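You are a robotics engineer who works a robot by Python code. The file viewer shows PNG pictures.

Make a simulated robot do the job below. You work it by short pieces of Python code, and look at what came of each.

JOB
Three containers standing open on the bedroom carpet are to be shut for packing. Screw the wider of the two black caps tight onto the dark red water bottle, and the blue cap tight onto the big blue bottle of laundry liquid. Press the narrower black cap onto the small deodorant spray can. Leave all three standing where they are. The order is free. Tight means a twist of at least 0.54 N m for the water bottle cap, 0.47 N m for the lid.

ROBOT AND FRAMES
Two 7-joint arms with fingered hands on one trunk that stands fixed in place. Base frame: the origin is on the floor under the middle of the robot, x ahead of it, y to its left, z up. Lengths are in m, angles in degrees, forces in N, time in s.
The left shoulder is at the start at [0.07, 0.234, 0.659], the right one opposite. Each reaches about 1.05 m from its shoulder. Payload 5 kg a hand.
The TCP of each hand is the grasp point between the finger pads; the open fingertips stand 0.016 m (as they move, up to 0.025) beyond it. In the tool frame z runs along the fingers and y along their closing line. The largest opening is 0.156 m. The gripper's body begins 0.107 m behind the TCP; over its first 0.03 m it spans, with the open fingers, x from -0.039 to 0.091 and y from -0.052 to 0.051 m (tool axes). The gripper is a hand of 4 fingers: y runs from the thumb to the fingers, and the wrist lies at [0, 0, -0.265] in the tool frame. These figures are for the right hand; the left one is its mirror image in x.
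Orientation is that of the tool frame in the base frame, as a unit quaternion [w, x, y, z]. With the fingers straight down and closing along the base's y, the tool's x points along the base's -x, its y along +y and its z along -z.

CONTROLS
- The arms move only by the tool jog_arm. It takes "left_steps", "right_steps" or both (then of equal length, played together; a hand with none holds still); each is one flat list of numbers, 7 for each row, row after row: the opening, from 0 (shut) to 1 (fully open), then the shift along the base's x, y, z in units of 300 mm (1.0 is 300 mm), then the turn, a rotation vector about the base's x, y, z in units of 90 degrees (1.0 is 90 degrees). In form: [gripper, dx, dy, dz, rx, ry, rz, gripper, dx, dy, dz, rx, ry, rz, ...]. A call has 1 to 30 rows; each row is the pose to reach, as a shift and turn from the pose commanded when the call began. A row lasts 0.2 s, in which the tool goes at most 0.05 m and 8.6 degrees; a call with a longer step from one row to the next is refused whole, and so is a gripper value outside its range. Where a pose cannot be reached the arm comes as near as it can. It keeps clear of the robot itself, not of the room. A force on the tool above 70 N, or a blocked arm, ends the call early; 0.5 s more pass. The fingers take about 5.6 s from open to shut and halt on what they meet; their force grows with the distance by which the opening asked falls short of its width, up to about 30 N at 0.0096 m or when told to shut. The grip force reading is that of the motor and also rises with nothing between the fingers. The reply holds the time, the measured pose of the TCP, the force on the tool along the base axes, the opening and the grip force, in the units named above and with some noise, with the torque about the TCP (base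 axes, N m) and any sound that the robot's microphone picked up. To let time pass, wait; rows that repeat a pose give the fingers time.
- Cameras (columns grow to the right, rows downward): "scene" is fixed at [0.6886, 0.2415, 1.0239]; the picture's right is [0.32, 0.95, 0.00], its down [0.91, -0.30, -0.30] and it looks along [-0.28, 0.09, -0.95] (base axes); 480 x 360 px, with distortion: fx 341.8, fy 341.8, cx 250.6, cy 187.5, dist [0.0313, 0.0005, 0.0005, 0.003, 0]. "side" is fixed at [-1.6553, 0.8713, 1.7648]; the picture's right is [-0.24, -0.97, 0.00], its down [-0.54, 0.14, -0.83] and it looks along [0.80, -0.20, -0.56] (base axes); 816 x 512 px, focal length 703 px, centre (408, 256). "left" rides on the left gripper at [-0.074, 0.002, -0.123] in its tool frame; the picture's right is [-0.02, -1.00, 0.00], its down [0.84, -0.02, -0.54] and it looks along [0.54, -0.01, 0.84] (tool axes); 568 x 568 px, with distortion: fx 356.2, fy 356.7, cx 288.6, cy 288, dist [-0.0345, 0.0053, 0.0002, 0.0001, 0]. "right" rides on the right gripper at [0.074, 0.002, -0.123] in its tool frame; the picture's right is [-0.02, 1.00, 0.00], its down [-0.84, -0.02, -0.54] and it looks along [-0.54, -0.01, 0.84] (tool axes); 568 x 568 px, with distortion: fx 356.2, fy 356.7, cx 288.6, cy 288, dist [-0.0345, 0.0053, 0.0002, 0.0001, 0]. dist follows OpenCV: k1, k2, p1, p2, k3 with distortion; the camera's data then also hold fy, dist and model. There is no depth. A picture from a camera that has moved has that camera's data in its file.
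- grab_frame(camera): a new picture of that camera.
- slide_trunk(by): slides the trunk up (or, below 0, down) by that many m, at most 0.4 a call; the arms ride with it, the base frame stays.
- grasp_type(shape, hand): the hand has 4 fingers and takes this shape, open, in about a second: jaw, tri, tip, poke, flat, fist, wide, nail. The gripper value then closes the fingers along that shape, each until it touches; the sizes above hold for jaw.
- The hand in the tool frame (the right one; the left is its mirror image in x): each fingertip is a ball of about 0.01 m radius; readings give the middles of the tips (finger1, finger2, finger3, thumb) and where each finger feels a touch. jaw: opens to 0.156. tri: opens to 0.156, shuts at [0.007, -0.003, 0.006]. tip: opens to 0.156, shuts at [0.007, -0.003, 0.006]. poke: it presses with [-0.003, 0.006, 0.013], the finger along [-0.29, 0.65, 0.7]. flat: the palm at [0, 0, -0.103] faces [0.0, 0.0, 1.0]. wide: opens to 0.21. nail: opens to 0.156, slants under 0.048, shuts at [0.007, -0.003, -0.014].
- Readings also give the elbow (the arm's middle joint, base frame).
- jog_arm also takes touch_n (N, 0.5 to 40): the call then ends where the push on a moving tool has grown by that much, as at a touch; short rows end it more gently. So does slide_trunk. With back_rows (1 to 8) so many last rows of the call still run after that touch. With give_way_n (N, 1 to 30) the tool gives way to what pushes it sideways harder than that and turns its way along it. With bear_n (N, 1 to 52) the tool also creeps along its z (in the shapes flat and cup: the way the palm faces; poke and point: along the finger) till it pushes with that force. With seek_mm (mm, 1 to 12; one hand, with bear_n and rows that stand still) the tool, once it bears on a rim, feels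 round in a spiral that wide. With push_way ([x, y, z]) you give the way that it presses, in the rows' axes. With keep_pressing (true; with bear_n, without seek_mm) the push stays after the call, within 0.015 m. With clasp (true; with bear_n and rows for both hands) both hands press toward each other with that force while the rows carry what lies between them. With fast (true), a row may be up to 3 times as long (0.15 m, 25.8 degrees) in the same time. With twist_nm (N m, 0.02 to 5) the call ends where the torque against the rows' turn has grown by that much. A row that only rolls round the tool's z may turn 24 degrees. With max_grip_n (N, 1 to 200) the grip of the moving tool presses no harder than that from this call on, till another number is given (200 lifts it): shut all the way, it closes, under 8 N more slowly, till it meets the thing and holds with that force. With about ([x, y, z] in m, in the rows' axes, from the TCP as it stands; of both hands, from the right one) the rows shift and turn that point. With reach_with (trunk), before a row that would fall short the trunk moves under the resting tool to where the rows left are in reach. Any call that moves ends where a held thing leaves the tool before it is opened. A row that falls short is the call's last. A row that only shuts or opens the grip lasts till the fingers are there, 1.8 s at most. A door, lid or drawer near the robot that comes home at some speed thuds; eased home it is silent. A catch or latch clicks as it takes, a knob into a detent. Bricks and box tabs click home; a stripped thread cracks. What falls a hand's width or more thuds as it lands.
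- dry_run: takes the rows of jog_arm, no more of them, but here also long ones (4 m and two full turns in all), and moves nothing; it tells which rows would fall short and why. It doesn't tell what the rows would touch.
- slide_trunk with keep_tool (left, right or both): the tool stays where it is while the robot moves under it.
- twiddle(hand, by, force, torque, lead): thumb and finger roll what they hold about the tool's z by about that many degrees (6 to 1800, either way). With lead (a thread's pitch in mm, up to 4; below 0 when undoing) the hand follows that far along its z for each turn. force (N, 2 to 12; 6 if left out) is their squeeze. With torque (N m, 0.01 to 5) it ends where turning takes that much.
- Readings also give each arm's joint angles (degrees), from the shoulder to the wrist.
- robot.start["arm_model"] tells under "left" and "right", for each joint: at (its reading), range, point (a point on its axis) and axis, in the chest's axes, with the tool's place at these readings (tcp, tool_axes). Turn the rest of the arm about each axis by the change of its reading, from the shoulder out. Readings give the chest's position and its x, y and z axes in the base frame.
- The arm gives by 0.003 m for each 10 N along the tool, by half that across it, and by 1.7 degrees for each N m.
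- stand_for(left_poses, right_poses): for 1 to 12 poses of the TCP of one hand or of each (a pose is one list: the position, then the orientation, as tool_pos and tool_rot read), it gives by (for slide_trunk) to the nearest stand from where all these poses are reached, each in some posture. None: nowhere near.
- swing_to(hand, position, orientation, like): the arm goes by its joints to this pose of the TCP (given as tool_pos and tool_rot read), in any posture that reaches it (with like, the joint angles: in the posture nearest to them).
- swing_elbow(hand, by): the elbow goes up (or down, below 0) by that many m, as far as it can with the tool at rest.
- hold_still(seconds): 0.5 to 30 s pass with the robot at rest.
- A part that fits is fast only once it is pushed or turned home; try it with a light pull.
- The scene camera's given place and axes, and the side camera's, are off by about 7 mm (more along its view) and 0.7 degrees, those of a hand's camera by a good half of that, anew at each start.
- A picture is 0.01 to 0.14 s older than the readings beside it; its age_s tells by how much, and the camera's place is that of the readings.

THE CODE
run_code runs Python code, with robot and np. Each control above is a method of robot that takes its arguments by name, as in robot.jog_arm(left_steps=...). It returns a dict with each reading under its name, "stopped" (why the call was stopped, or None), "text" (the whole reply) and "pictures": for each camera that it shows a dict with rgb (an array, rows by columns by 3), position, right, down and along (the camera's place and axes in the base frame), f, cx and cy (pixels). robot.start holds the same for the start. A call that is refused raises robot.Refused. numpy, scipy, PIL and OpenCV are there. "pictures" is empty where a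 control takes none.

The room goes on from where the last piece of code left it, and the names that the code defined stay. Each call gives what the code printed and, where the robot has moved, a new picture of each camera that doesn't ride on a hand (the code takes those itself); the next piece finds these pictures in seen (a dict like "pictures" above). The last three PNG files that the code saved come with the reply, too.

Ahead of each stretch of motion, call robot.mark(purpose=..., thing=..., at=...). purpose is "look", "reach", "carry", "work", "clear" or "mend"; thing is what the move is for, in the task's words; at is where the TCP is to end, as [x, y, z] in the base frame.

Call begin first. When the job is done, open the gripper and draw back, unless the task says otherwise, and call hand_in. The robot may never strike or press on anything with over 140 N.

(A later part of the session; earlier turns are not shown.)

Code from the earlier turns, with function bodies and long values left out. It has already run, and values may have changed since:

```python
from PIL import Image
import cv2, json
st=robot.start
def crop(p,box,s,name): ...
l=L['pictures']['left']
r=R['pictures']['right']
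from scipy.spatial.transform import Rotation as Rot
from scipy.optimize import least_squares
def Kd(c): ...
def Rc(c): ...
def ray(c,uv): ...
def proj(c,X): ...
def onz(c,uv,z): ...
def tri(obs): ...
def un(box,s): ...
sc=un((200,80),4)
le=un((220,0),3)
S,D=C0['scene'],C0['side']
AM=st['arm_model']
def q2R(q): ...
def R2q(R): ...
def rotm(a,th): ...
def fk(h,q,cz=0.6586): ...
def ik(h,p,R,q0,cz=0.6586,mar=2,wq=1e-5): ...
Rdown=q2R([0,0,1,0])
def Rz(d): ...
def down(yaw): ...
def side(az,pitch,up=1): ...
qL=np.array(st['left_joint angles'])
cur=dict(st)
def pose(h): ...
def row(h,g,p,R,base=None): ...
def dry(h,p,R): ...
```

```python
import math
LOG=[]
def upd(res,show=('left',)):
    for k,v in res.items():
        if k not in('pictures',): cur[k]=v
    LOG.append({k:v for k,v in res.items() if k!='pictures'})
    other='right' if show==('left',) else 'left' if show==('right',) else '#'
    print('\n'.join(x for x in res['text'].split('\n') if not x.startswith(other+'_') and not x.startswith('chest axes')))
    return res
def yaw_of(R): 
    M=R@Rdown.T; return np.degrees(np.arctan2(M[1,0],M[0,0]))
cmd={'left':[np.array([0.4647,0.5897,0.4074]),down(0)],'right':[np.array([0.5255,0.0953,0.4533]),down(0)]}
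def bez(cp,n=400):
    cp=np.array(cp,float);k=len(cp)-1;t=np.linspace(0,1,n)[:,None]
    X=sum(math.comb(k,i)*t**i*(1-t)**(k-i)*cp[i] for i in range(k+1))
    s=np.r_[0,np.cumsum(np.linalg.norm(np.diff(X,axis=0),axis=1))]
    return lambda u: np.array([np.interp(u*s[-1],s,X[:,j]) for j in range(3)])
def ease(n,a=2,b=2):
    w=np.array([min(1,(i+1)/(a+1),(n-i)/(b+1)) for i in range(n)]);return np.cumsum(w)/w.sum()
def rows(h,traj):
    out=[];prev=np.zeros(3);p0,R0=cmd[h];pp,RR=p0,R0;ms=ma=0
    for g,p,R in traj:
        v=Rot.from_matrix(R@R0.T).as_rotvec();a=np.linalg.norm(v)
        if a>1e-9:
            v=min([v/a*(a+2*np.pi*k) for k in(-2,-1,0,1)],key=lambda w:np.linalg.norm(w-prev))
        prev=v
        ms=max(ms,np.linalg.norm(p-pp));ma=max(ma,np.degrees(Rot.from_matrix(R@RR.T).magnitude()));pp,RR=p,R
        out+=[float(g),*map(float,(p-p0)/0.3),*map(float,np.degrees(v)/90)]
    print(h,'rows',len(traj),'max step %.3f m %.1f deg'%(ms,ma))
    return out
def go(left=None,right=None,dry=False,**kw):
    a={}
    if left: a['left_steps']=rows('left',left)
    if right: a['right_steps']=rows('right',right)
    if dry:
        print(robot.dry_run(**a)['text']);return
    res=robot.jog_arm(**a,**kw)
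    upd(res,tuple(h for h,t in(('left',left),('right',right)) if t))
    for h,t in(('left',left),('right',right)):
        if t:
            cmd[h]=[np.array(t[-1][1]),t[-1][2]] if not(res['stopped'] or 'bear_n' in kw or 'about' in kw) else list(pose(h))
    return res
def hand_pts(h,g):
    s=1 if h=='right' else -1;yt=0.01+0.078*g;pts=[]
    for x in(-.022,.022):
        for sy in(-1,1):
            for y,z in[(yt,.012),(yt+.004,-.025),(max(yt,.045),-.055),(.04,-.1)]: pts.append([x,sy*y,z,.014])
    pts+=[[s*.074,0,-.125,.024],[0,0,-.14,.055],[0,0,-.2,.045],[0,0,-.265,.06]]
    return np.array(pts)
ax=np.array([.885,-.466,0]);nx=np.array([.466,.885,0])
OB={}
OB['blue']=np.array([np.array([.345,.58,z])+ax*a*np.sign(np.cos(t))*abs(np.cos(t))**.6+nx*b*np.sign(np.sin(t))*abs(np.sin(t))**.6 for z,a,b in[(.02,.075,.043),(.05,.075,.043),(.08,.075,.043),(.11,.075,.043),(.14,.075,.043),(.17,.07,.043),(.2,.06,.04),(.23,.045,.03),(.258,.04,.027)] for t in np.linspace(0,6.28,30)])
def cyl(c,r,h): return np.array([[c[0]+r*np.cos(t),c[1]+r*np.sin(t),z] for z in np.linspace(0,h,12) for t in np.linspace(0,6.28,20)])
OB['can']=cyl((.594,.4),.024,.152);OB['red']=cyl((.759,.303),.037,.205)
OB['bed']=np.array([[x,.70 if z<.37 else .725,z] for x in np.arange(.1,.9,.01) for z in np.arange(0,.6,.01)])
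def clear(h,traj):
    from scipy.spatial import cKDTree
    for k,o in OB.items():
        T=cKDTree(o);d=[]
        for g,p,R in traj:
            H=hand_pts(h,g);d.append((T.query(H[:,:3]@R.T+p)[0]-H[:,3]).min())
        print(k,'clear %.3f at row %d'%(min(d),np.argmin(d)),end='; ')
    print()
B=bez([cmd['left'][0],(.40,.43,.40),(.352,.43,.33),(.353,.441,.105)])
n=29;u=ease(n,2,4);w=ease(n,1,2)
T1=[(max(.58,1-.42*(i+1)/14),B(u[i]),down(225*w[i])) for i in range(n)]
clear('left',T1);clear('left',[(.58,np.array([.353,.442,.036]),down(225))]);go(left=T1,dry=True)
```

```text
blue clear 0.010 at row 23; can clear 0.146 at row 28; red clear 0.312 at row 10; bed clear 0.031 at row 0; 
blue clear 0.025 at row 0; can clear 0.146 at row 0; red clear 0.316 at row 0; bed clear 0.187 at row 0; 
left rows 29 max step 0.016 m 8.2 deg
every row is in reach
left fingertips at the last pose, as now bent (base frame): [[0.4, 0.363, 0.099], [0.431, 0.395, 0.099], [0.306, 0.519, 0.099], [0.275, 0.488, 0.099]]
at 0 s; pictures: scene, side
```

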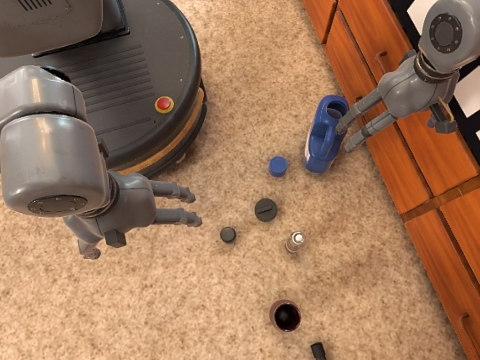

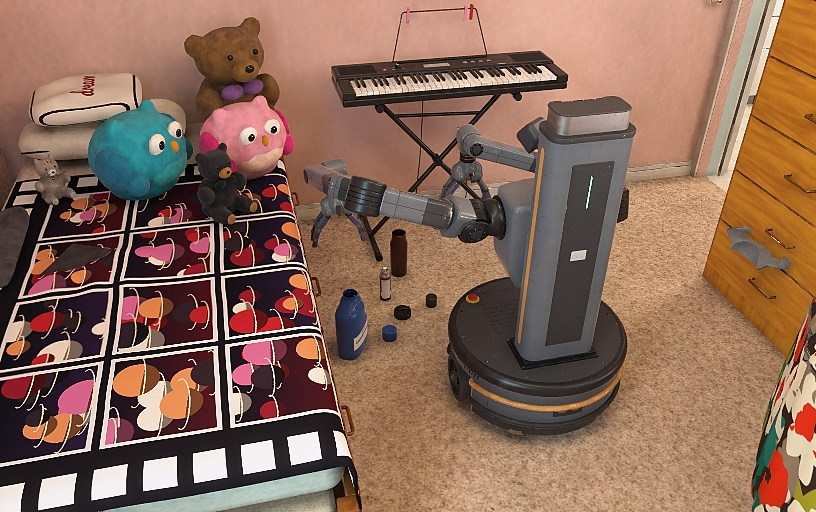

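```python
B=bez([cmd['left'][0],(.41,.40,.41),(.352,.39,.33),(.353,.436,.115)])
T1=[(max(.58,1-.42*(i+1)/14),B(u[i]),down(225*w[i])) for i in range(n)]
clear('left',T1)
robot.mark(purpose='reach',thing='blue cap',at=[.353,.442,.037])
res=go(left=T1)
V=[]  # hand camera views
def addview(h,c,rd): V.append(dict(h=h,c=c,p=np.array(rd[h+'_tool_pos']),R=q2R(rd[h+'_tool_rot']),tips=np.array(rd[h+'_fingertips'])));return c
addview('left',l,st);addview('right',r,st)
def snap(h='left',name=None):
    c=robot.grab_frame(camera=h)['pictures'][h];addview(h,c,cur)
    if name: crop(c,(0,0,568,568),2,name)
    print('view',len(V)-1);return c
c=snap('left','a.png')
```

```text
blue clear 0.020 at row 24; can clear 0.146 at row 28; red clear 0.304 at row 11; bed clear 0.032 at row 0; 
left rows 29 max step 0.017 m 8.2 deg
clock: 6.2
left_tool_pos: [0.3519, 0.4377, 0.1145]
left_tool_rot: [0.0, 0.924, 0.383, 0.0]
left_ft_force: [1.0, 0.0, -0.4]
left_wrist_torque: [0.0, -0.01, -0.01]
left_width: 0.0913
left_grasp_force: 0.0
left_shape: jaw
left_fingertips: [[-0.0224, 0.0553, 0.0062], [0.0215, 0.0547, 0.0062], [0.0218, -0.0551, 0.006], [-0.0223, -0.0545, 0.007]]
left_joint angles: [-50.3, 138.1, -24.1, 114.1, -45.2, 6.2, 133.1]
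left_elbow: [0.2843, 0.4781, 0.7988]
left joints allow a turn about the tool's z of: [330.0, -160.0]
trunk travel left (down, up): [-0.044, 0.896]
chest position: [0.0011, 0.0014, 0.6591]
view 2
at 6 s; pictures: scene, side, a.png
```

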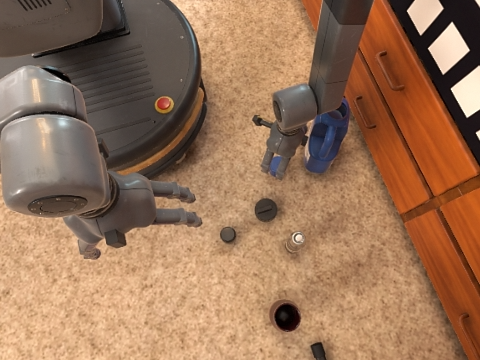

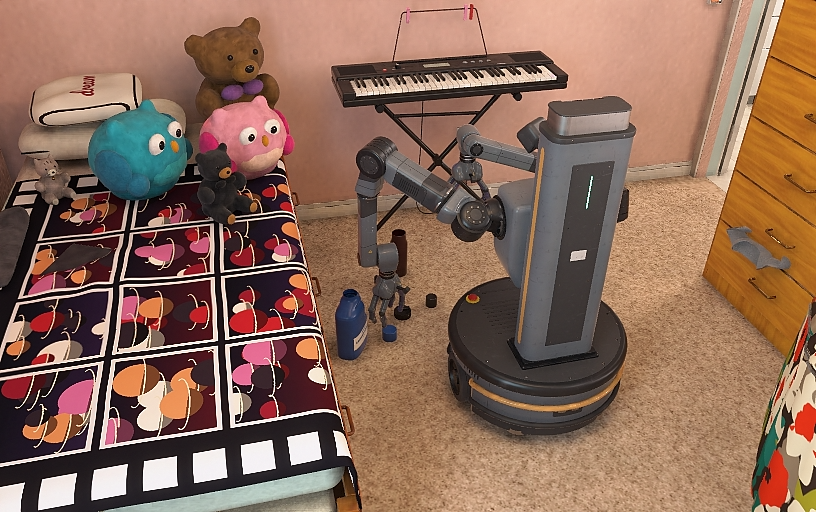

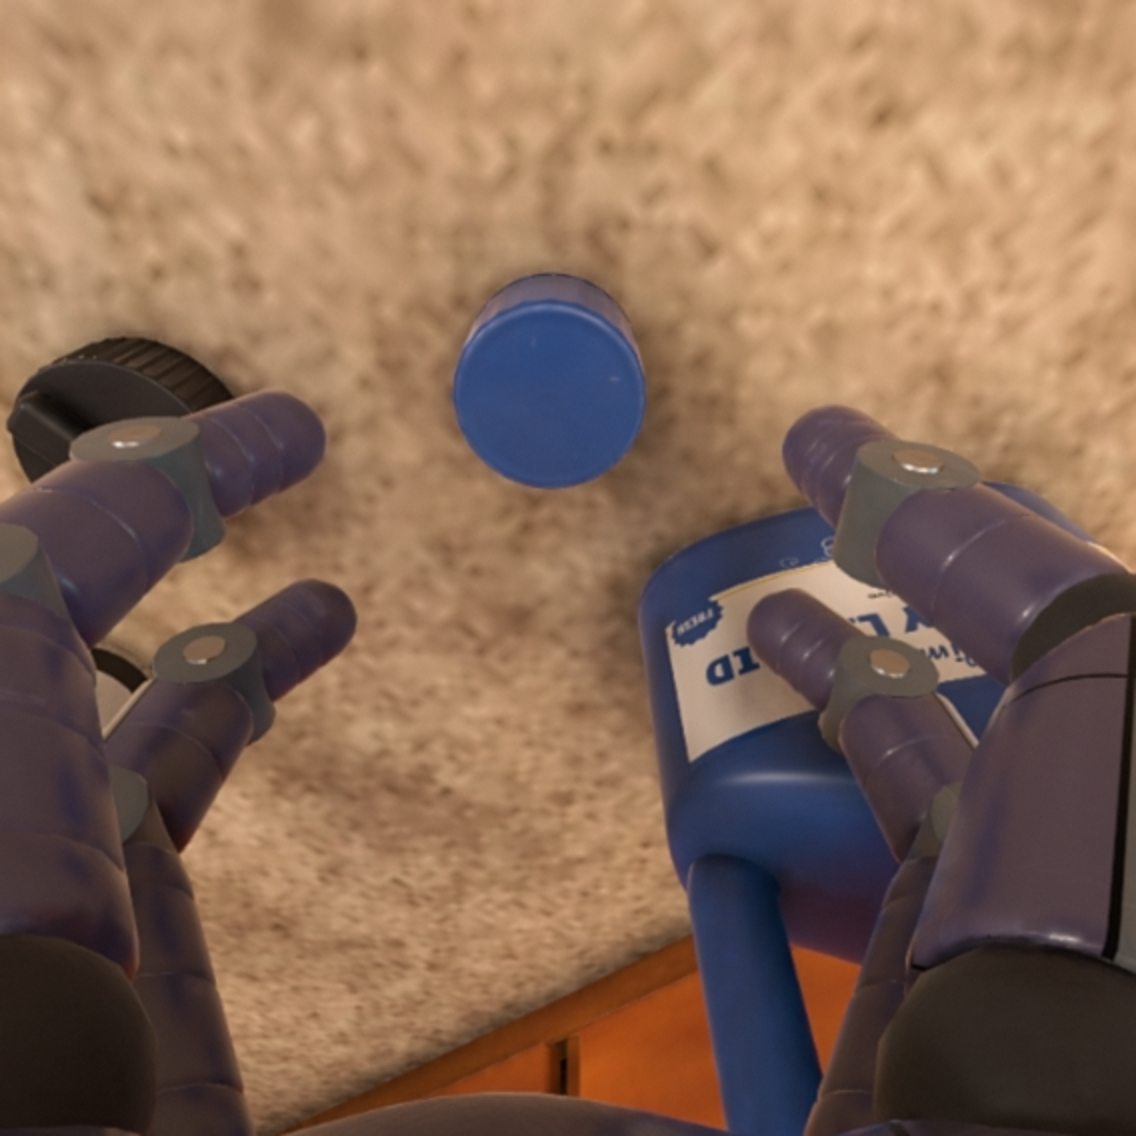

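```python
CAL={k:np.zeros(6) for k in('left','right','scene','side')};Z0=[0.0]
def cor(c,x):
    R=Rc(c);U,_,Vt=np.linalg.svd(R);R=U@Vt
    R2=Rot.from_rotvec(x[3:]).as_matrix()@R
    d=dict(c);d['position']=c['position']+R.T@x[:3];d['right'],d['down'],d['along']=R2;return d
def cam(i): return cor(V[i]['c'],CAL[V[i]['h']])
V.append(dict(h='scene',c=S));V.append(dict(h='side',c=D))  # 3, 4
def carpet(c):
    hsv=cv2.cvtColor(cv2.GaussianBlur(c['rgb'],(0,0),1.2),cv2.COLOR_RGB2HSV)
    m=(hsv[...,0]>=8)&(hsv[...,0]<=19)&(hsv[...,1]>60)&(hsv[...,1]<165)&(hsv[...,2]>85)
    m=cv2.morphologyEx(m.astype(np.uint8),cv2.MORPH_OPEN,np.ones((15,15)))
    return cv2.erode(m,np.ones((5,5)))
GS=.0015;gx=np.arange(.0,1.0,GS);gy=np.arange(-.2,.70,GS)
GX=np.stack([*np.meshgrid(gx,gy,indexing='ij'),np.zeros((len(gx),len(gy)))],-1)
def projv(c,X):
    Y=(X-c['position'])@Rc(c).T;K,d=Kd(c);z=np.maximum(Y[...,2],1e-3);x=Y[...,0]/z;y=Y[...,1]/z;r2=np.minimum(x*x+y*y,4)
    k=1+d[0]*r2+d[1]*r2*r2
    xd=x*k+2*d[2]*x*y+d[3]*(r2+2*x*x);yd=y*k+d[2]*(r2+2*y*y)+2*d[3]*x*y
    return np.stack([K[0,0]*xd+K[0,2],K[1,1]*yd+K[1,2]],-1)
def ortho(c):
    uv=projv(c,GX).astype(np.float32);uv[((GX-c['position'])@c['along'])<.05]=-50
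    g=cv2.GaussianBlur(cv2.cvtColor(c['rgb'],cv2.COLOR_RGB2GRAY).astype(np.float32),(0,0),.7)
    o=cv2.remap(np.log(g+5),uv[...,0],uv[...,1],cv2.INTER_LINEAR);m=cv2.remap(carpet(c),uv[...,0],uv[...,1],cv2.INTER_NEAREST)
    return cv2.GaussianBlur(o,(0,0),1.0)-cv2.GaussianBlur(o,(0,0),4),cv2.erode(m,np.ones((7,7)))
def match(ids,W=16,Sr=14,th=.6):
    O={i:ortho(cam(i)) for i in ids};M=[]
    for a in ids:
        for b in ids:
            if a>=b: continue
            A,ma=O[a];Bm,mb=O[b];pa=[];pb=[];ok=cv2.erode(ma&mb,np.ones((2*W+1,2*W+1)))
            for i in range(W+Sr,len(gx)-W-Sr,14):
                for j in range(W+Sr,len(gy)-W-Sr,14):
                    if not ok[i,j]: continue
                    rr=cv2.matchTemplate(Bm[i-W-Sr:i+W+Sr+1,j-W-Sr:j+W+Sr+1],A[i-W:i+W+1,j-W:j+W+1],cv2.TM_CCOEFF_NORMED)
                    y,x=np.unravel_index(rr.argmax(),rr.shape)
                    if rr[y,x]<th or min(x,y)<1 or max(x,y)>2*Sr-1: continue
                    dy=(rr[y-1,x]-rr[y+1,x])/2/(rr[y-1,x]+rr[y+1,x]-2*rr[y,x]);dx=(rr[y,x-1]-rr[y,x+1])/2/(rr[y,x-1]+rr[y,x+1]-2*rr[y,x])
                    pa.append(GX[i,j]);pb.append(GX[i,j]+GS*np.array([y+dy-Sr,x+dx-Sr,0]))
            if len(pa)>=3:
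                k=np.random.RandomState(0).permutation(len(pa))[:120]
                M.append((a,b,projv(cam(a),np.array(pa)[k]),projv(cam(b),np.array(pb)[k])))
    print([(a,b,len(p)) for a,b,p,_ in M]);return M
def onzv(c,uv,z):
    K,d=Kd(c);p=cv2.undistortPoints(np.array(uv,float)[:,None],K,d)[:,0]
    v=np.c_[p,np.ones(len(p))]@Rc(c);return c['position']+v*((z-c['position'][2])/v[:,2])[:,None]
def BA(M,extra=None):
    keys=['left','right','scene'];ids=sorted({i for m in M for i in m[:2] if V[i]['h'] in('left','right')})
    def f(x,rep=False):
        cal={k:x[6*i:6*i+6] for i,k in enumerate(keys)};z=x[18];out=[]
        pv={i:x[19+6*n:25+6*n] for n,i in enumerate(ids)}
        cs={i:cor(V[i]['c'],cal[V[i]['h']]+pv.get(i,0)) for i in {i for m in M for i in m[:2]}}
        for a,b,ua,ub in M:
            e=(onzv(cs[a],ua,z)-onzv(cs[b],ub,z))[:,:2]
            if rep: print((a,b),'%.2f'%(1000*np.median(np.linalg.norm(e,axis=1))),end=' ')
            out.append(e.ravel()/.0008)
        for k in keys: out.append(cal[k]/(np.array([.004]*3+[.007]*3)*(2 if k=='scene' else 1)))
        for i in ids: out.append(pv[i]/np.array([.0004]*3+[.0008]*3))
        out.append([z/.002])
        if extra: out.append(extra(cal))
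        return np.concatenate(out)
    x0=np.r_[np.concatenate([CAL[k] for k in keys]),Z0[0],np.zeros(6*len(ids))]
    s=least_squares(f,x0,loss='soft_l1',x_scale=.001);f(s.x,True);print()
    sg=np.sqrt(np.diag(np.linalg.inv(s.jac.T@s.jac)))
    for i,k in enumerate(keys): CAL[k]=s.x[6*i:6*i+6];print(k,CAL[k],'+-',sg[6*i:6*i+6])
    Z0[0]=s.x[18];print('floor',s.x[18],sg[18])
M=match([0,1,2,3]);BA(M);M=match([0,1,2,3],Sr=5);BA(M)
def circ(c,r,n=72,a0=0,a1=360):
    t=np.radians(np.linspace(a0,a1,n));return np.c_[c[0]+r*np.cos(t),c[1]+r*np.sin(t),np.full(n,c[2])]
def overlay(c,curves,box,s,name=None,tipsv=None):
    im=Image.fromarray(c['rgb']).crop(box);im=np.array(im.resize((int(im.width*s),int(im.height*s)),Image.BICUBIC))
    im=(255*(im/255.)**.7).astype(np.uint8);curves=list(curves)
    if tipsv is not None:
        for t in tipsv['tips']:
            X=tipsv['p']+tipsv['R']@t;d=X-c['position'];d/=np.linalg.norm(d);a=np.cross(d,[0.3,.2,1]);a/=np.linalg.norm(a);b=np.cross(d,a)
            curves.append(np.array([X+.01*(a*np.cos(k)+b*np.sin(k)) for k in np.linspace(0,6.28,40)]))
    cols=[(0,255,0),(255,255,0),(0,255,255),(255,0,255)]
    for k,X in enumerate(curves):
        for p in (projv(c,np.array(X))+.5-box[:2])*s-.5:
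            if abs(p).max()<5000: cv2.circle(im,tuple(int(round(v)) for v in p),1,cols[k%4],-1)
    if name: Image.fromarray(im).save(name)
    return im
X,e=tri([(cam(0),le(511,648)),(cam(2),un((0,0),2)(550,393)),(cam(3),sc(313,341))]);print(X,e)
overlay(cam(2),[circ(X,.027),circ([X[0],X[1],0],.027)],(100,110,460,360),3,'a.png',V[2]);
```

```text
[(0, 1, 20), (0, 2, 32), (0, 3, 120), (1, 3, 120), (2, 3, 94)]
(0, 1) 0.29 (0, 2) 0.12 (0, 3) 0.13 (1, 3) 0.13 (2, 3) 0.12 
left [ 0.0051 -0.0008 -0.0041  0.0003 -0.0073  0.0017] +- [0.001  0.0011 0.0016 0.0009 0.0029 0.0042]
right [-0.0004 -0.0014  0.0011 -0.0006 -0.0013 -0.0081] +- [0.0015 0.0023 0.0021 0.0019 0.0031 0.0043]
scene [-0.0015  0.0045  0.001   0.0023  0.01    0.0081] +- [0.0026 0.0017 0.0028 0.0013 0.0022 0.0047]
floor 5.740565793697936e-05 0.0017322720916964755
[(0, 1, 17), (0, 2, 43), (0, 3, 120), (1, 3, 120), (2, 3, 116)]
(0, 1) 0.07 (0, 2) 0.08 (0, 3) 0.10 (1, 3) 0.10 (2, 3) 0.09 
left [ 0.0053 -0.0008 -0.004   0.0003 -0.0069  0.0013] +- [0.001  0.001  0.0016 0.0008 0.0028 0.0041]
right [-0.0004 -0.0009  0.0012 -0.002  -0.0012 -0.0085] +- [0.0014 0.0023 0.002  0.0019 0.003  0.0042]
scene [-0.0011  0.0046  0.0013  0.002   0.0102  0.0076] +- [0.0025 0.0016 0.0027 0.0013 0.0021 0.0047]
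floor 3.125316203243999e-05 0.0017255436828164817
[0.3506 0.4285 0.033 ] [array([-0.3, -0.2]), array([-0.7,  0.2]), array([-0.1, -0.1])]
at 6 s; pictures: a.png
```

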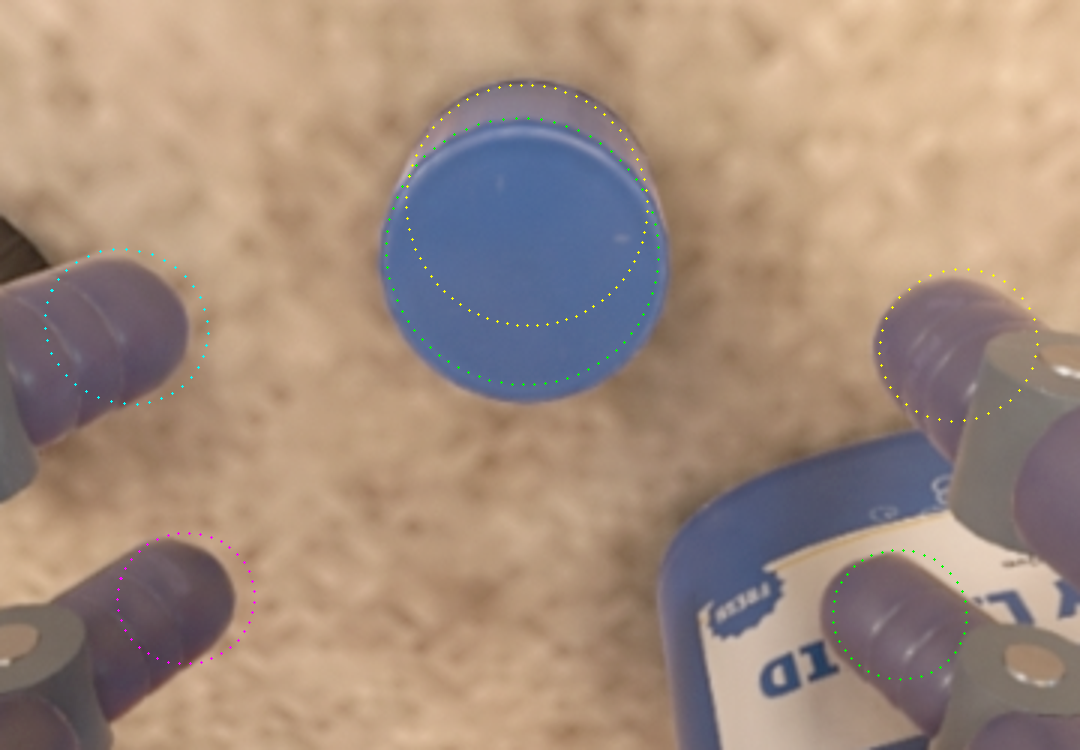

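```python
f3=un((100,110),3)
TIPOBS=[(2,2,f3(118,327)),(2,1,f3(943,347)),(2,3,f3(175,598)),(2,0,f3(880,612))]
def extra(cal):
    o=[]
    for i,k,uv in TIPOBS:
        v=V[i];o.append((projv(cor(v['c'],cal[v['h']]),v['p']+v['R']@v['tips'][k])-uv)/1.5)
    return np.concatenate(o)
BA(M,extra)
f2=un((0,0),2)
X,e=tri([(cam(0),le(511,648)),(cam(2),f2(550,393)),(cam(3),sc(313,341))]);print(X,e)
def fitc(obs,z=None,r=None,x0=None):
    def f(x):
        o=[]
        for c,uv in obs:
            Q=onzv(c,np.array(uv),x[2] if z is None else z);o.append(np.hypot(Q[:,0]-x[0],Q[:,1]-x[1])-(x[3] if r is None else r))
        return np.concatenate(o)
    s=least_squares(f,x0,loss='soft_l1',f_scale=.0004);x=s.x.copy()
    if z is not None:x[2]=z
    if r is not None:x[3]=r
    return x,round(float(np.std(s.fun))*1000,2)
top=[f3(*p) for p in[(381,260),(669,262),(525,404),(425,363),(628,362),(525,119)]]
bot=[f3(*p) for p in[(527,78),(450,106),(604,106)]]
for z in(.033,.036,.039):
    x,e=fitc([(cam(2),top)],z=z,x0=[.35,.43,z,.028]);print(x,e,fitc([(cam(2),bot)],z=0,r=x[3],x0=x))
overlay(cam(2),[circ(X,.0285),circ([X[0],X[1],0],.0285)],(100,110,460,360),3,'a.png',V[2]);
print(tri([(cam(3),sc(548,118)),(cam(0),le(216,940))]))
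```

```text
(0, 1) 0.06 (0, 2) 0.07 (0, 3) 0.09 (1, 3) 0.10 (2, 3) 0.08 
left [ 0.0056  0.0332 -0.0576  0.0003 -0.0058 -0.0004] +- [0.0011 0.027  0.0417 0.0009 0.0032 0.0047]
right [-0.0014  0.0328 -0.0523 -0.0017 -0.0004 -0.0102] +- [0.0015 0.0273 0.0416 0.002  0.0033 0.0048]
scene [-0.0023 -0.0138 -0.0599  0.0014  0.0096  0.0057] +- [0.0027 0.0149 0.0474 0.0013 0.0023 0.0053]
floor 0.06279933596467424 0.0496589008126107
[0.3504 0.4283 0.0956] [array([-0.3, -0.1]), array([-0.7,  0.2]), array([-0.1, -0.1])]
[0.3682 0.4444 0.033  0.0378] 0.27 (array([0.3656, 0.4421, 0.    , 0.0378]), 0.39)
[0.3674 0.4437 0.036  0.0374] 0.27 (array([0.3652, 0.4417, 0.    , 0.0374]), 0.35)
[0.3666 0.443  0.039  0.0369] 0.27 (array([0.3649, 0.4414, 0.    , 0.0369]), 0.31)
(array([0.3307, 0.5761, 0.3144]), [array([-0.1,  0.3]), array([-0.3,  0.6])])
at 6 s; pictures: a.png
```

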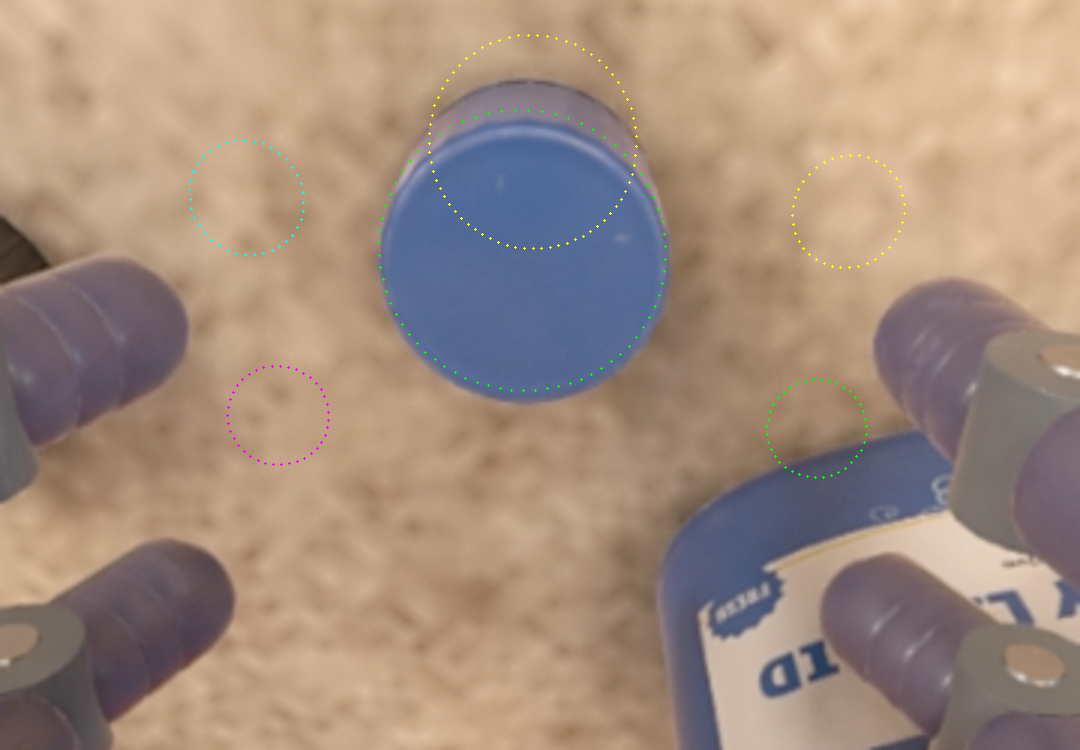

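```python
TIPOBS=[(2,0,f3(118,327)),(2,3,f3(943,347)),(2,1,f3(175,598)),(2,2,f3(880,612))]
for k in CAL: CAL[k]=np.zeros(6)
Z0[0]=0;BA(M,extra)
X,e=tri([(cam(0),le(511,648)),(cam(2),f2(550,393)),(cam(3),sc(313,341))]);print(X,e)
for z in(.033,.036,.039):
    x,e=fitc([(cam(2),top)],z=z,x0=[.35,.43,z,.028]);print(x,e,fitc([(cam(2),bot)],z=Z0[0],r=x[3],x0=x))
overlay(cam(2),[circ(X,.0285),circ([X[0],X[1],0],.0285)],(100,110,460,360),3,'a.png',V[2]);
print(tri([(cam(3),sc(548,118)),(cam(0),le(216,940))]))
for v in V[:3]: print(v['R'].T@(v['c']['position']-v['p']),Rc(v['c'])@v['R'])
```

```text
(0, 1) 0.11 (0, 2) 0.08 (0, 3) 0.10 (1, 3) 0.11 (2, 3) 0.10 
left [ 0.0071 -0.0007 -0.0043  0.0003 -0.0038 -0.0024] +- [0.0006 0.0004 0.0008 0.0008 0.0022 0.003 ]
right [-0.0003 -0.0029  0.0001 -0.0022  0.0012 -0.0126] +- [0.0013 0.0018 0.0015 0.002  0.0024 0.0032]
scene [-0.003   0.0041  0.0022  0.0012  0.0086  0.003 ] +- [0.0021 0.0016 0.0019 0.0013 0.0019 0.0034]
floor 0.0005805247746067775 0.0008914464133319991
[0.3499 0.4287 0.034 ] [array([-0.7,  0. ]), array([-1.8,  0.1]), array([-0.1, -0.2])]
[0.3511 0.4313 0.033  0.029 ] 0.21 (array([0.3499, 0.4302, 0.0006, 0.029 ]), 0.22)
[0.3503 0.4306 0.036  0.0285] 0.21 (array([0.3496, 0.4298, 0.0006, 0.0285]), 0.18)
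[0.3495 0.43   0.039  0.0281] 0.2 (array([0.3493, 0.4295, 0.0006, 0.0281]), 0.14)
(array([0.3315, 0.5756, 0.2533]), [array([-0.1,  0.3]), array([-0.3,  0.7])])
[-0.0746  0.0015 -0.1222] [[-0.0235 -0.9997  0.001 ]
 [ 0.8386 -0.0203 -0.5443]
 [ 0.5442 -0.0119  0.8389]]
[ 0.0728  0.003  -0.1242] [[-0.0229  0.9997  0.0009]
 [-0.8383 -0.0188 -0.5447]
 [-0.5446 -0.0131  0.8386]]
[-0.0738  0.0053 -0.1229] [[-0.024  -0.9997 -0.0009]
 [ 0.8395 -0.0197 -0.543 ]
 [ 0.5429 -0.0138  0.8397]]
at 6 s; pictures: a.png
```

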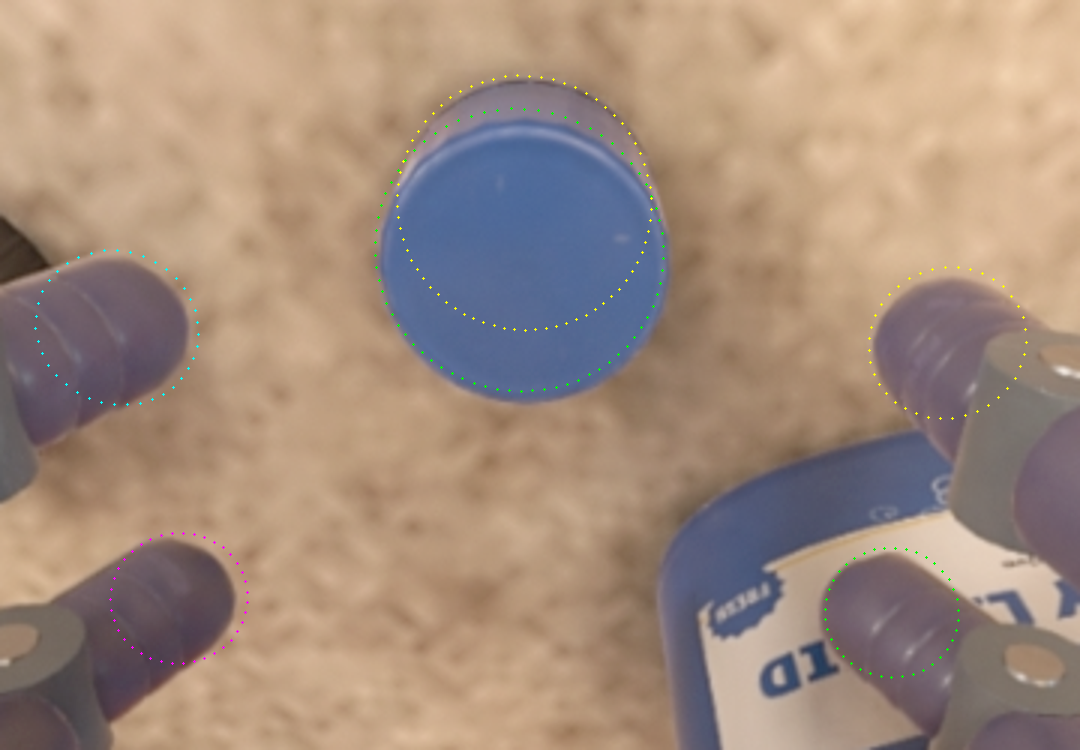

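```python
G=[robot.grab_frame(camera='left') for _ in range(8)]
print(G[0].keys())
for g in G: print(g['pictures']['left']['position'],g['pictures']['left']['along'])
print(V[2]['c']['position'])
```

```text
dict_keys(['stopped', 'text', 'taken', 'pictures'])
[0.3035 0.3818 0.2374] [ 0.3739  0.3938 -0.8397]
[0.3035 0.3818 0.2374] [ 0.3739  0.3938 -0.8397]
[0.3035 0.3818 0.2374] [ 0.3739  0.3938 -0.8397]
[0.3035 0.3818 0.2374] [ 0.3739  0.3938 -0.8397]
[0.3035 0.3818 0.2374] [ 0.3739  0.3938 -0.8397]
[0.3035 0.3818 0.2374] [ 0.3739  0.3938 -0.8397]
[0.3035 0.3818 0.2374] [ 0.3739  0.3938 -0.8397]
[0.3035 0.3818 0.2374] [ 0.3739  0.3938 -0.8397]
[0.3035 0.3818 0.2374]
at 6 s; pictures: none, as the robot has not moved
```

```python
TC={'left':np.array([-.074,.002,-.123]),'right':np.array([.074,.002,-.123])}
RCT={'left':np.array([[-0.0233,-0.9997,0.0005],[0.8386,-0.0196,-0.5443],[0.5442,-0.0127,0.8389]])}
U,_,Vt=np.linalg.svd(RCT['left']);RCT['left']=U@Vt;RCT['right']=np.diag([-1,1,1])@RCT['left']@np.diag([-1,1,1])
def fixview(v,pc=None,Rcm=None):
    h=v['h'];c=dict(v['c']);Rs=[v['R'],Rc(c).T@RCT[h]]+([Rcm] if Rcm is not None else [])
    R=Rot.from_matrix(np.array(Rs)).mean().as_matrix()
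    ps=[v['p'],c['position']-R@TC[h]]+([pc] if pc is not None else []);p=np.mean(ps,0)
    print('poses',np.array(ps).round(4).tolist())
    c['position']=p+R@TC[h];c['right'],c['down'],c['along']=RCT[h]@R.T
    v.update(c=c,p=p,R=R)
fixview(V[0],np.array([0.4647,0.5897,0.4074]),down(0));fixview(V[1],*cmd['right']);fixview(V[2],*cmd['left'])
V[2]['c']['rgb']=np.mean([g['pictures']['left']['rgb'] for g in G],0).round().astype(np.uint8)
def snap(h='left',name=None,free=True):
    c=robot.grab_frame(camera=h)['pictures'][h];addview(h,c,cur)
    fixview(V[-1],*(cmd[h] if free else (None,None)))
    if name: crop(c,(0,0,568,568),2,name)
    print('view',len(V)-1);return len(V)-1
BA(M,extra)
X,e=tri([(cam(0),le(511,648)),(cam(2),f2(550,393)),(cam(3),sc(313,341))]);print(X,e)
for z in(.033,.036,.039):
    x,e=fitc([(cam(2),top)],z=z,x0=[.35,.43,z,.028]);print(x,e,fitc([(cam(2),bot)],z=Z0[0],r=x[3],x0=x))
print(tri([(cam(3),sc(548,118)),(cam(0),le(216,940))]))
```

```text
poses [[0.4649, 0.5895, 0.4073], [0.4655, 0.589, 0.4065], [0.4647, 0.5897, 0.4074]]
poses [[0.5257, 0.0951, 0.453], [0.5269, 0.0961, 0.4542], [0.5255, 0.0953, 0.4533]]
poses [[0.3519, 0.4377, 0.1145], [0.3543, 0.4356, 0.1144], [0.353, 0.436, 0.115]]
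(0, 1) 0.11 (0, 2) 0.09 (0, 3) 0.11 (1, 3) 0.09 (2, 3) 0.09 
left [ 0.0041 -0.0007 -0.0044 -0.0003 -0.0084  0.0025] +- [0.0006 0.0004 0.0008 0.0008 0.0021 0.0029]
right [-0.0001  0.0009 -0.     -0.0013 -0.0014 -0.0069] +- [0.0013 0.0017 0.0014 0.0019 0.0024 0.003 ]
scene [-0.0008  0.0033 -0.0009  0.0031  0.0105  0.0088] +- [0.0021 0.0015 0.0018 0.0013 0.0018 0.0032]
floor 0.00016567645130122417 0.000856932199803345
[0.3503 0.4288 0.033 ] [array([-0.2, -0.1]), array([-0.5,  0.2]), array([-0.1, -0.1])]
[0.3517 0.4306 0.033  0.029 ] 0.21 (array([0.3507, 0.4295, 0.0002, 0.029 ]), 0.22)
[0.351  0.4299 0.036  0.0286] 0.21 (array([0.3503, 0.4292, 0.0002, 0.0286]), 0.18)
[0.3502 0.4293 0.039  0.0282] 0.21 (array([0.35  , 0.4288, 0.0002, 0.0282]), 0.13)
(array([0.3295, 0.5769, 0.2514]), [array([-0.1,  0.3]), array([-0.3,  0.6])])
at 6 s; pictures: none, as the robot has not moved
```

```python
pg=np.array([.3502,.4290,.031])
B=bez([cmd['left'][0],(.3502,.429,.08),pg]);n=6;u=ease(n,1,2)
T=[(.58-.16*(i+1)/n,B(u[i]),down(225)) for i in range(n)]+[(0,pg,down(225))]
res=go(left=T)
i=snap('left','a.png')
```

```text
left rows 7 max step 0.019 m 0.0 deg
clock: 12.1
left_tool_pos: [0.3495, 0.4297, 0.0306]
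left_tool_rot: [0.001, 0.924, 0.381, 0.0]
left_ft_force: [-0.2, 0.3, 0.6]
left_wrist_torque: [-0.02, -0.01, 0.02]
left_width: 0.0361
left_grasp_force: 30.0
left_shape: jaw
left_fingertips: [[-0.0221, 0.0254, 0.0044], [0.0217, 0.0275, 0.0048], [0.0225, -0.0251, 0.0042], [-0.024, -0.0245, 0.0058]]
left_touch: [[-0.0193, 0.0228, 0.0062], [0.0191, 0.0229, 0.0049], [0.0174, -0.0206, 0.0048], [-0.0199, -0.0189, 0.0049]]
left_joint angles: [-65.7, 117.7, -5.9, 118.2, 44.2, -22.8, 31.7]
left_elbow: [0.2301, 0.5494, 0.693]
left joints allow a turn about the tool's z of: [220.0, -150.0]
trunk travel left (down, up): [-0.044, 0.896]
chest position: [0.0011, 0.0013, 0.6583]
poses [[0.3495, 0.4297, 0.0306], [0.3506, 0.4293, 0.0307], [0.3502, 0.429, 0.031]]
view 5
at 12 s; pictures: scene, side, a.png
```

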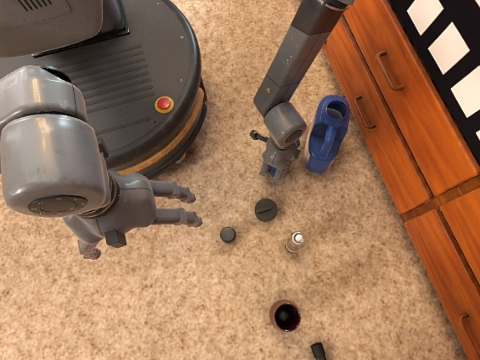

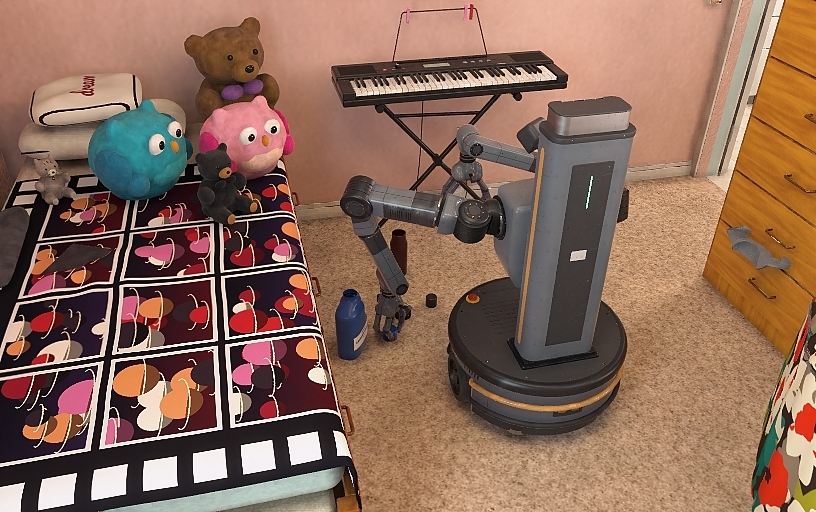

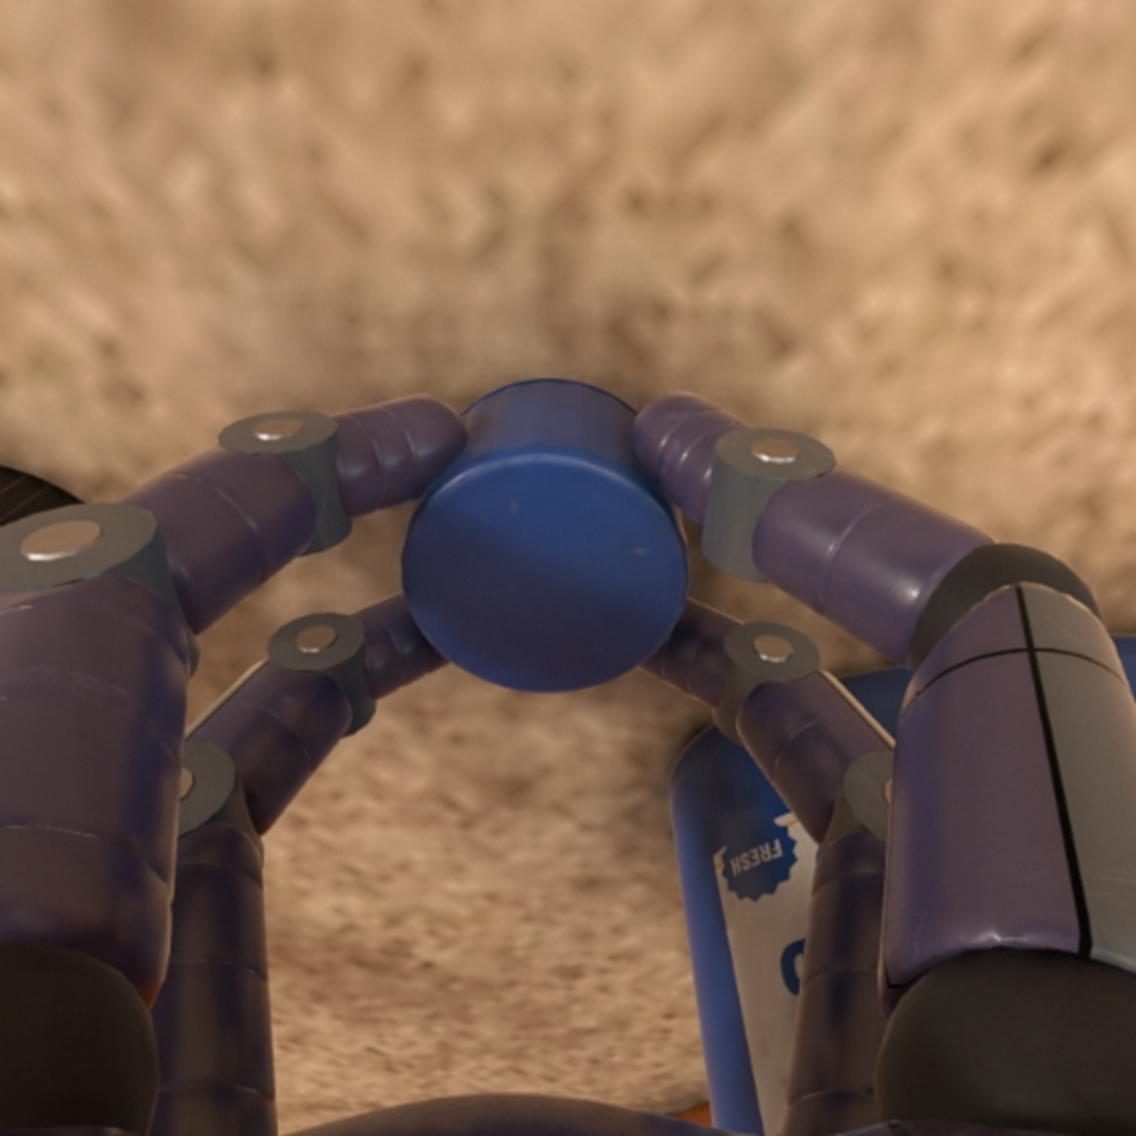

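```python
def edges(c,X,w=4,ch=None,mingrad=4,sign=0):
    """strongest edge along the normal of each projected point of the curve X"""
    uv=projv(c,X);t=np.gradient(uv,axis=0);t/=np.linalg.norm(t,axis=1)[:,None];nn=np.c_[t[:,1],-t[:,0]]
    im=cv2.GaussianBlur(c['rgb'].astype(np.float32),(0,0),.7);out=[];s=np.arange(-w,w+.01,.25)
    for p,n_ in zip(uv,nn):
        q=(p+s[:,None]*n_).astype(np.float32);v=cv2.remap(im,q[None,:,0],q[None,:,1],cv2.INTER_CUBIC)[0]
        g=np.linalg.norm(np.gradient(v,axis=0),axis=1)*4;k=g.argmax()
        if 0<k<len(s)-1 and g[k]>mingrad: out.append(q[k])
    return np.array(out,float)
M=match([0,1,2,3,5],Sr=5);BA(M,extra)
top5=[f2(*p) for p in[(402,570),(689,573),(550,692),(445,659),(645,662)]]
bot5=[f2(*p) for p in[(550,378),(490,392),(610,393),(463,412),(636,413)]]
xt,e=fitc([(cam(2),top[:5]),(cam(5),top5)],x0=[.35,.43,.038,.028]);print(xt,e)
xb,e=fitc([(cam(2),bot),(cam(5),bot5)],z=0,x0=xt);print(xb,e)
for i,tp,bt in((2,top[:5],bot),(5,top5,bot5)):
    print(i,fitc([(cam(i),tp)],r=.028,x0=xt),fitc([(cam(i),bt)],z=0,r=.028,x0=xt))
overlay(cam(5),[circ(xt,xt[3]),circ([xt[0],xt[1],0],xt[3])],(150,150,400,380),4,'a.png',V[5]);
def test_turn(h,way,y0,y1,turn):
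    T=[];n=len(way)
    for k,p in enumerate(way): T.append((0,np.array(p),down(y0+(y1-y0)*(k+1)/n)))
    for k in range(1,int(turn/30)+1): T.append((0,np.array(way[-1]),down(y1-30*k)))
    print(y1,n,robot.dry_run(left_steps=rows(h,T))['text'].split('\n')[0][:200])
B=bez([pg,(.35,.425,.30),(.345,.43,.35),(.3295,.577,.32)])
way=[B(x) for x in np.linspace(0,1,15)[1:]]+[(.3295,.577,.275)]
for y in(225,265,330,400,440): test_turn('left',way,225,y,420)
```

```text
[(0, 1, 18), (0, 2, 43), (0, 3, 120), (0, 5, 32), (1, 3, 120), (2, 3, 115), (2, 5, 41), (3, 5, 42)]
(0, 1) 0.14 (0, 2) 0.09 (0, 3) 0.12 (0, 5) 0.10 (1, 3) 0.07 (2, 3) 0.11 (2, 5) 0.07 (3, 5) 0.11 
left [ 0.0041 -0.0007 -0.0043 -0.0006 -0.0082  0.0023] +- [0.0005 0.0003 0.0008 0.0007 0.0019 0.0028]
right [ 0.0003  0.0007  0.     -0.0012 -0.0012 -0.0072] +- [0.0012 0.0016 0.0014 0.002  0.0023 0.003 ]
scene [-0.0007  0.003  -0.0004  0.0032  0.0103  0.0085] +- [0.002  0.0015 0.0016 0.0012 0.0018 0.0032]
floor 0.0003320002750097187 0.0007692804954630339
[0.3498 0.4281 0.0428 0.0275] 0.57
[0.3508 0.4283 0.     0.0279] 0.39
2 (array([0.3505, 0.4296, 0.0386, 0.028 ]), 0.09) (array([0.3499, 0.4287, 0.    , 0.028 ]), 0.11)
5 (array([0.3514, 0.4286, 0.0409, 0.028 ]), 0.23) (array([0.3511, 0.4282, 0.    , 0.028 ]), 0.08)
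left rows 29 max step 0.045 m 30.0 deg
225 15 left hand would fall short: row 20, 21, 22, 23, 24, 25, 26, 27, 28, 29 (row 20: joint 7 at its end (1 is at the shoulder); short by 0.001 m and 11.0 degrees; another posture of the arm reaches the las
left rows 29 max step 0.045 m 30.0 deg
265 15 left hand would fall short: row 22, 23, 24, 25, 26, 27, 28 (row 22: joint 7 at its end (1 is at the shoulder); short by 0.001 m and 30.0 degrees; another posture of the arm reaches the last pose; with
left rows 29 max step 0.045 m 30.0 deg
330 15 left hand would fall short: row 24, 25, 26, 27, 28, 29 (row 24: joint 7 at its end (1 is at the shoulder); short by 0.001 m and 25.0 degrees; another posture of the arm reaches the last pose; with rea
left rows 29 max step 0.045 m 30.0 deg
400 15 left hand would fall short: row 26, 27, 28, 29 (row 26: joint 7 at its end (1 is at the shoulder); short by 0.001 m and 16.0 degrees; another posture of the arm reaches the last pose; with reach_with 
left rows 29 max step 0.045 m 30.0 deg
440 15 left hand would fall short: row 27, 28, 29 (row 27: joint 7 at its end (1 is at the shoulder); short by 0.003 m and 4.0 degrees; another posture of the arm reaches the last pose; with reach_with the r
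at 12 s; pictures: scene, side, a.png
```

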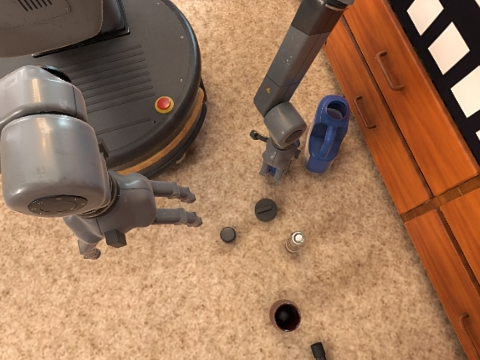

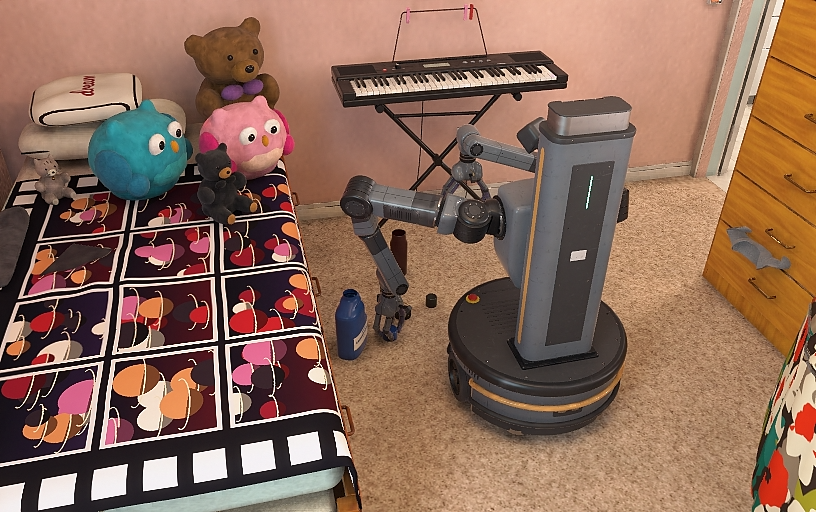

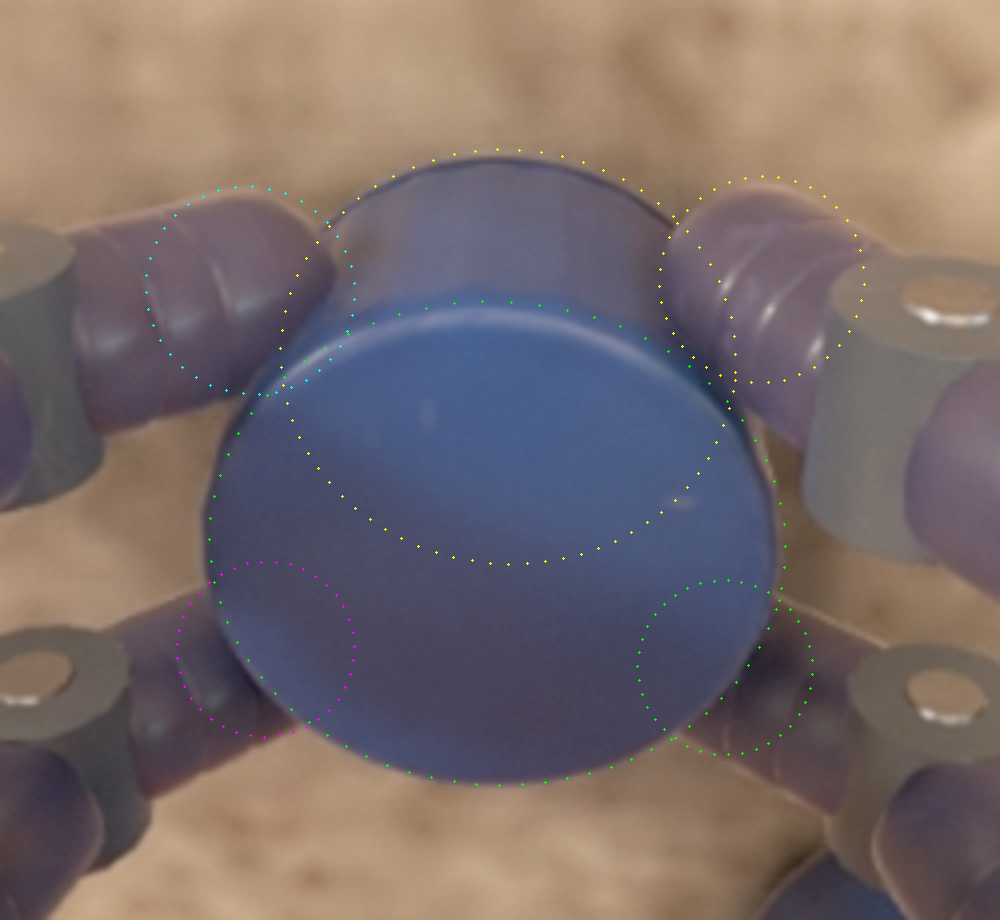

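```python
OB['blue'][:,:2]+=[-.003,-.008]
pv_=np.array([.3295-.052*np.cos(np.radians(80)),.577-.052*np.sin(np.radians(80)),.328])
B=bez([pg,(.35,.42,.22),(.335,.41,.345),pv_]);n=26;u=ease(n,3,3);w=np.r_[0,ease(n-1,1,2)]
T=[(0,B(u[i]),down(225+195*w[i])) for i in range(n)]
clear('left',T)
from scipy.spatial import cKDTree
print('cap clear',min(cKDTree(OB['blue']).query(circ(p-[0,0,.031],.028))[0].min() for g,p,R in T))
go(left=T,dry=True)
robot.mark(purpose='carry',thing='blue cap',at=[.3295,.577,.275])
res=go(left=T)
i=snap('left','a.png')
```

```text
blue clear 0.033 at row 0; can clear 0.157 at row 2; red clear 0.327 at row 1; bed clear 0.111 at row 25; 
cap clear 0.039012759357713166
left rows 26 max step 0.016 m 8.3 deg
left hand would fall short: row 15, 17, 18, 19, 20, 21 (row 15: joint 4 at its end (1 is at the shoulder); short by 0.004 m and 2.0 degrees; another posture of the arm reaches the last pose; with reach_with the robot looks for a place from which the rows are in reach)
left fingertips at the last pose, as now bent (base frame): [[0.309, 0.558, 0.323], [0.286, 0.52, 0.323], [0.331, 0.494, 0.323], [0.353, 0.535, 0.323]]
left rows 26 max step 0.016 m 8.3 deg
clock: 16.0
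left_tool_pos: [0.3426, 0.4286, 0.2409]
left_tool_rot: [0.002, 0.217, 0.976, 0.001]
left_ft_force: [-0.6, 0.6, 0.4]
left_wrist_torque: [-0.01, 0.06, 0.02]
left_width: 0.0361
left_grasp_force: 29.8
left_shape: jaw
left_fingertips: [[-0.0215, 0.0266, 0.0049], [0.0217, 0.0275, 0.0048], [0.0215, -0.0257, 0.004], [-0.0225, -0.0239, 0.0051]]
left_touch: [[-0.018, 0.0218, 0.0055], [0.0188, 0.0232, 0.0051], [0.0183, -0.0212, 0.005], [-0.02, -0.0193, 0.0045]]
left_joint angles: [7.4, 121.6, -48.5, 144.0, 78.0, -42.0, 108.2]
left_elbow: [0.0722, 0.5477, 0.8242]
left hand out of reach, approached as far as the arm can: row 15 (row 15: joint 4 at its end (1 is at the shoulder); short by 0.004 m and 2.0 degrees)
left joints allow a turn about the tool's z of: [280.0, -60.0]
trunk travel left (down, up): [-0.044, 0.896]
chest position: [0.0012, 0.0012, 0.6583]
poses [[0.3426, 0.4286, 0.2409], [0.3373, 0.3951, 0.2405], [0.3205, 0.5258, 0.328]]
view 6
at 16 s; pictures: scene, side, a.png
```

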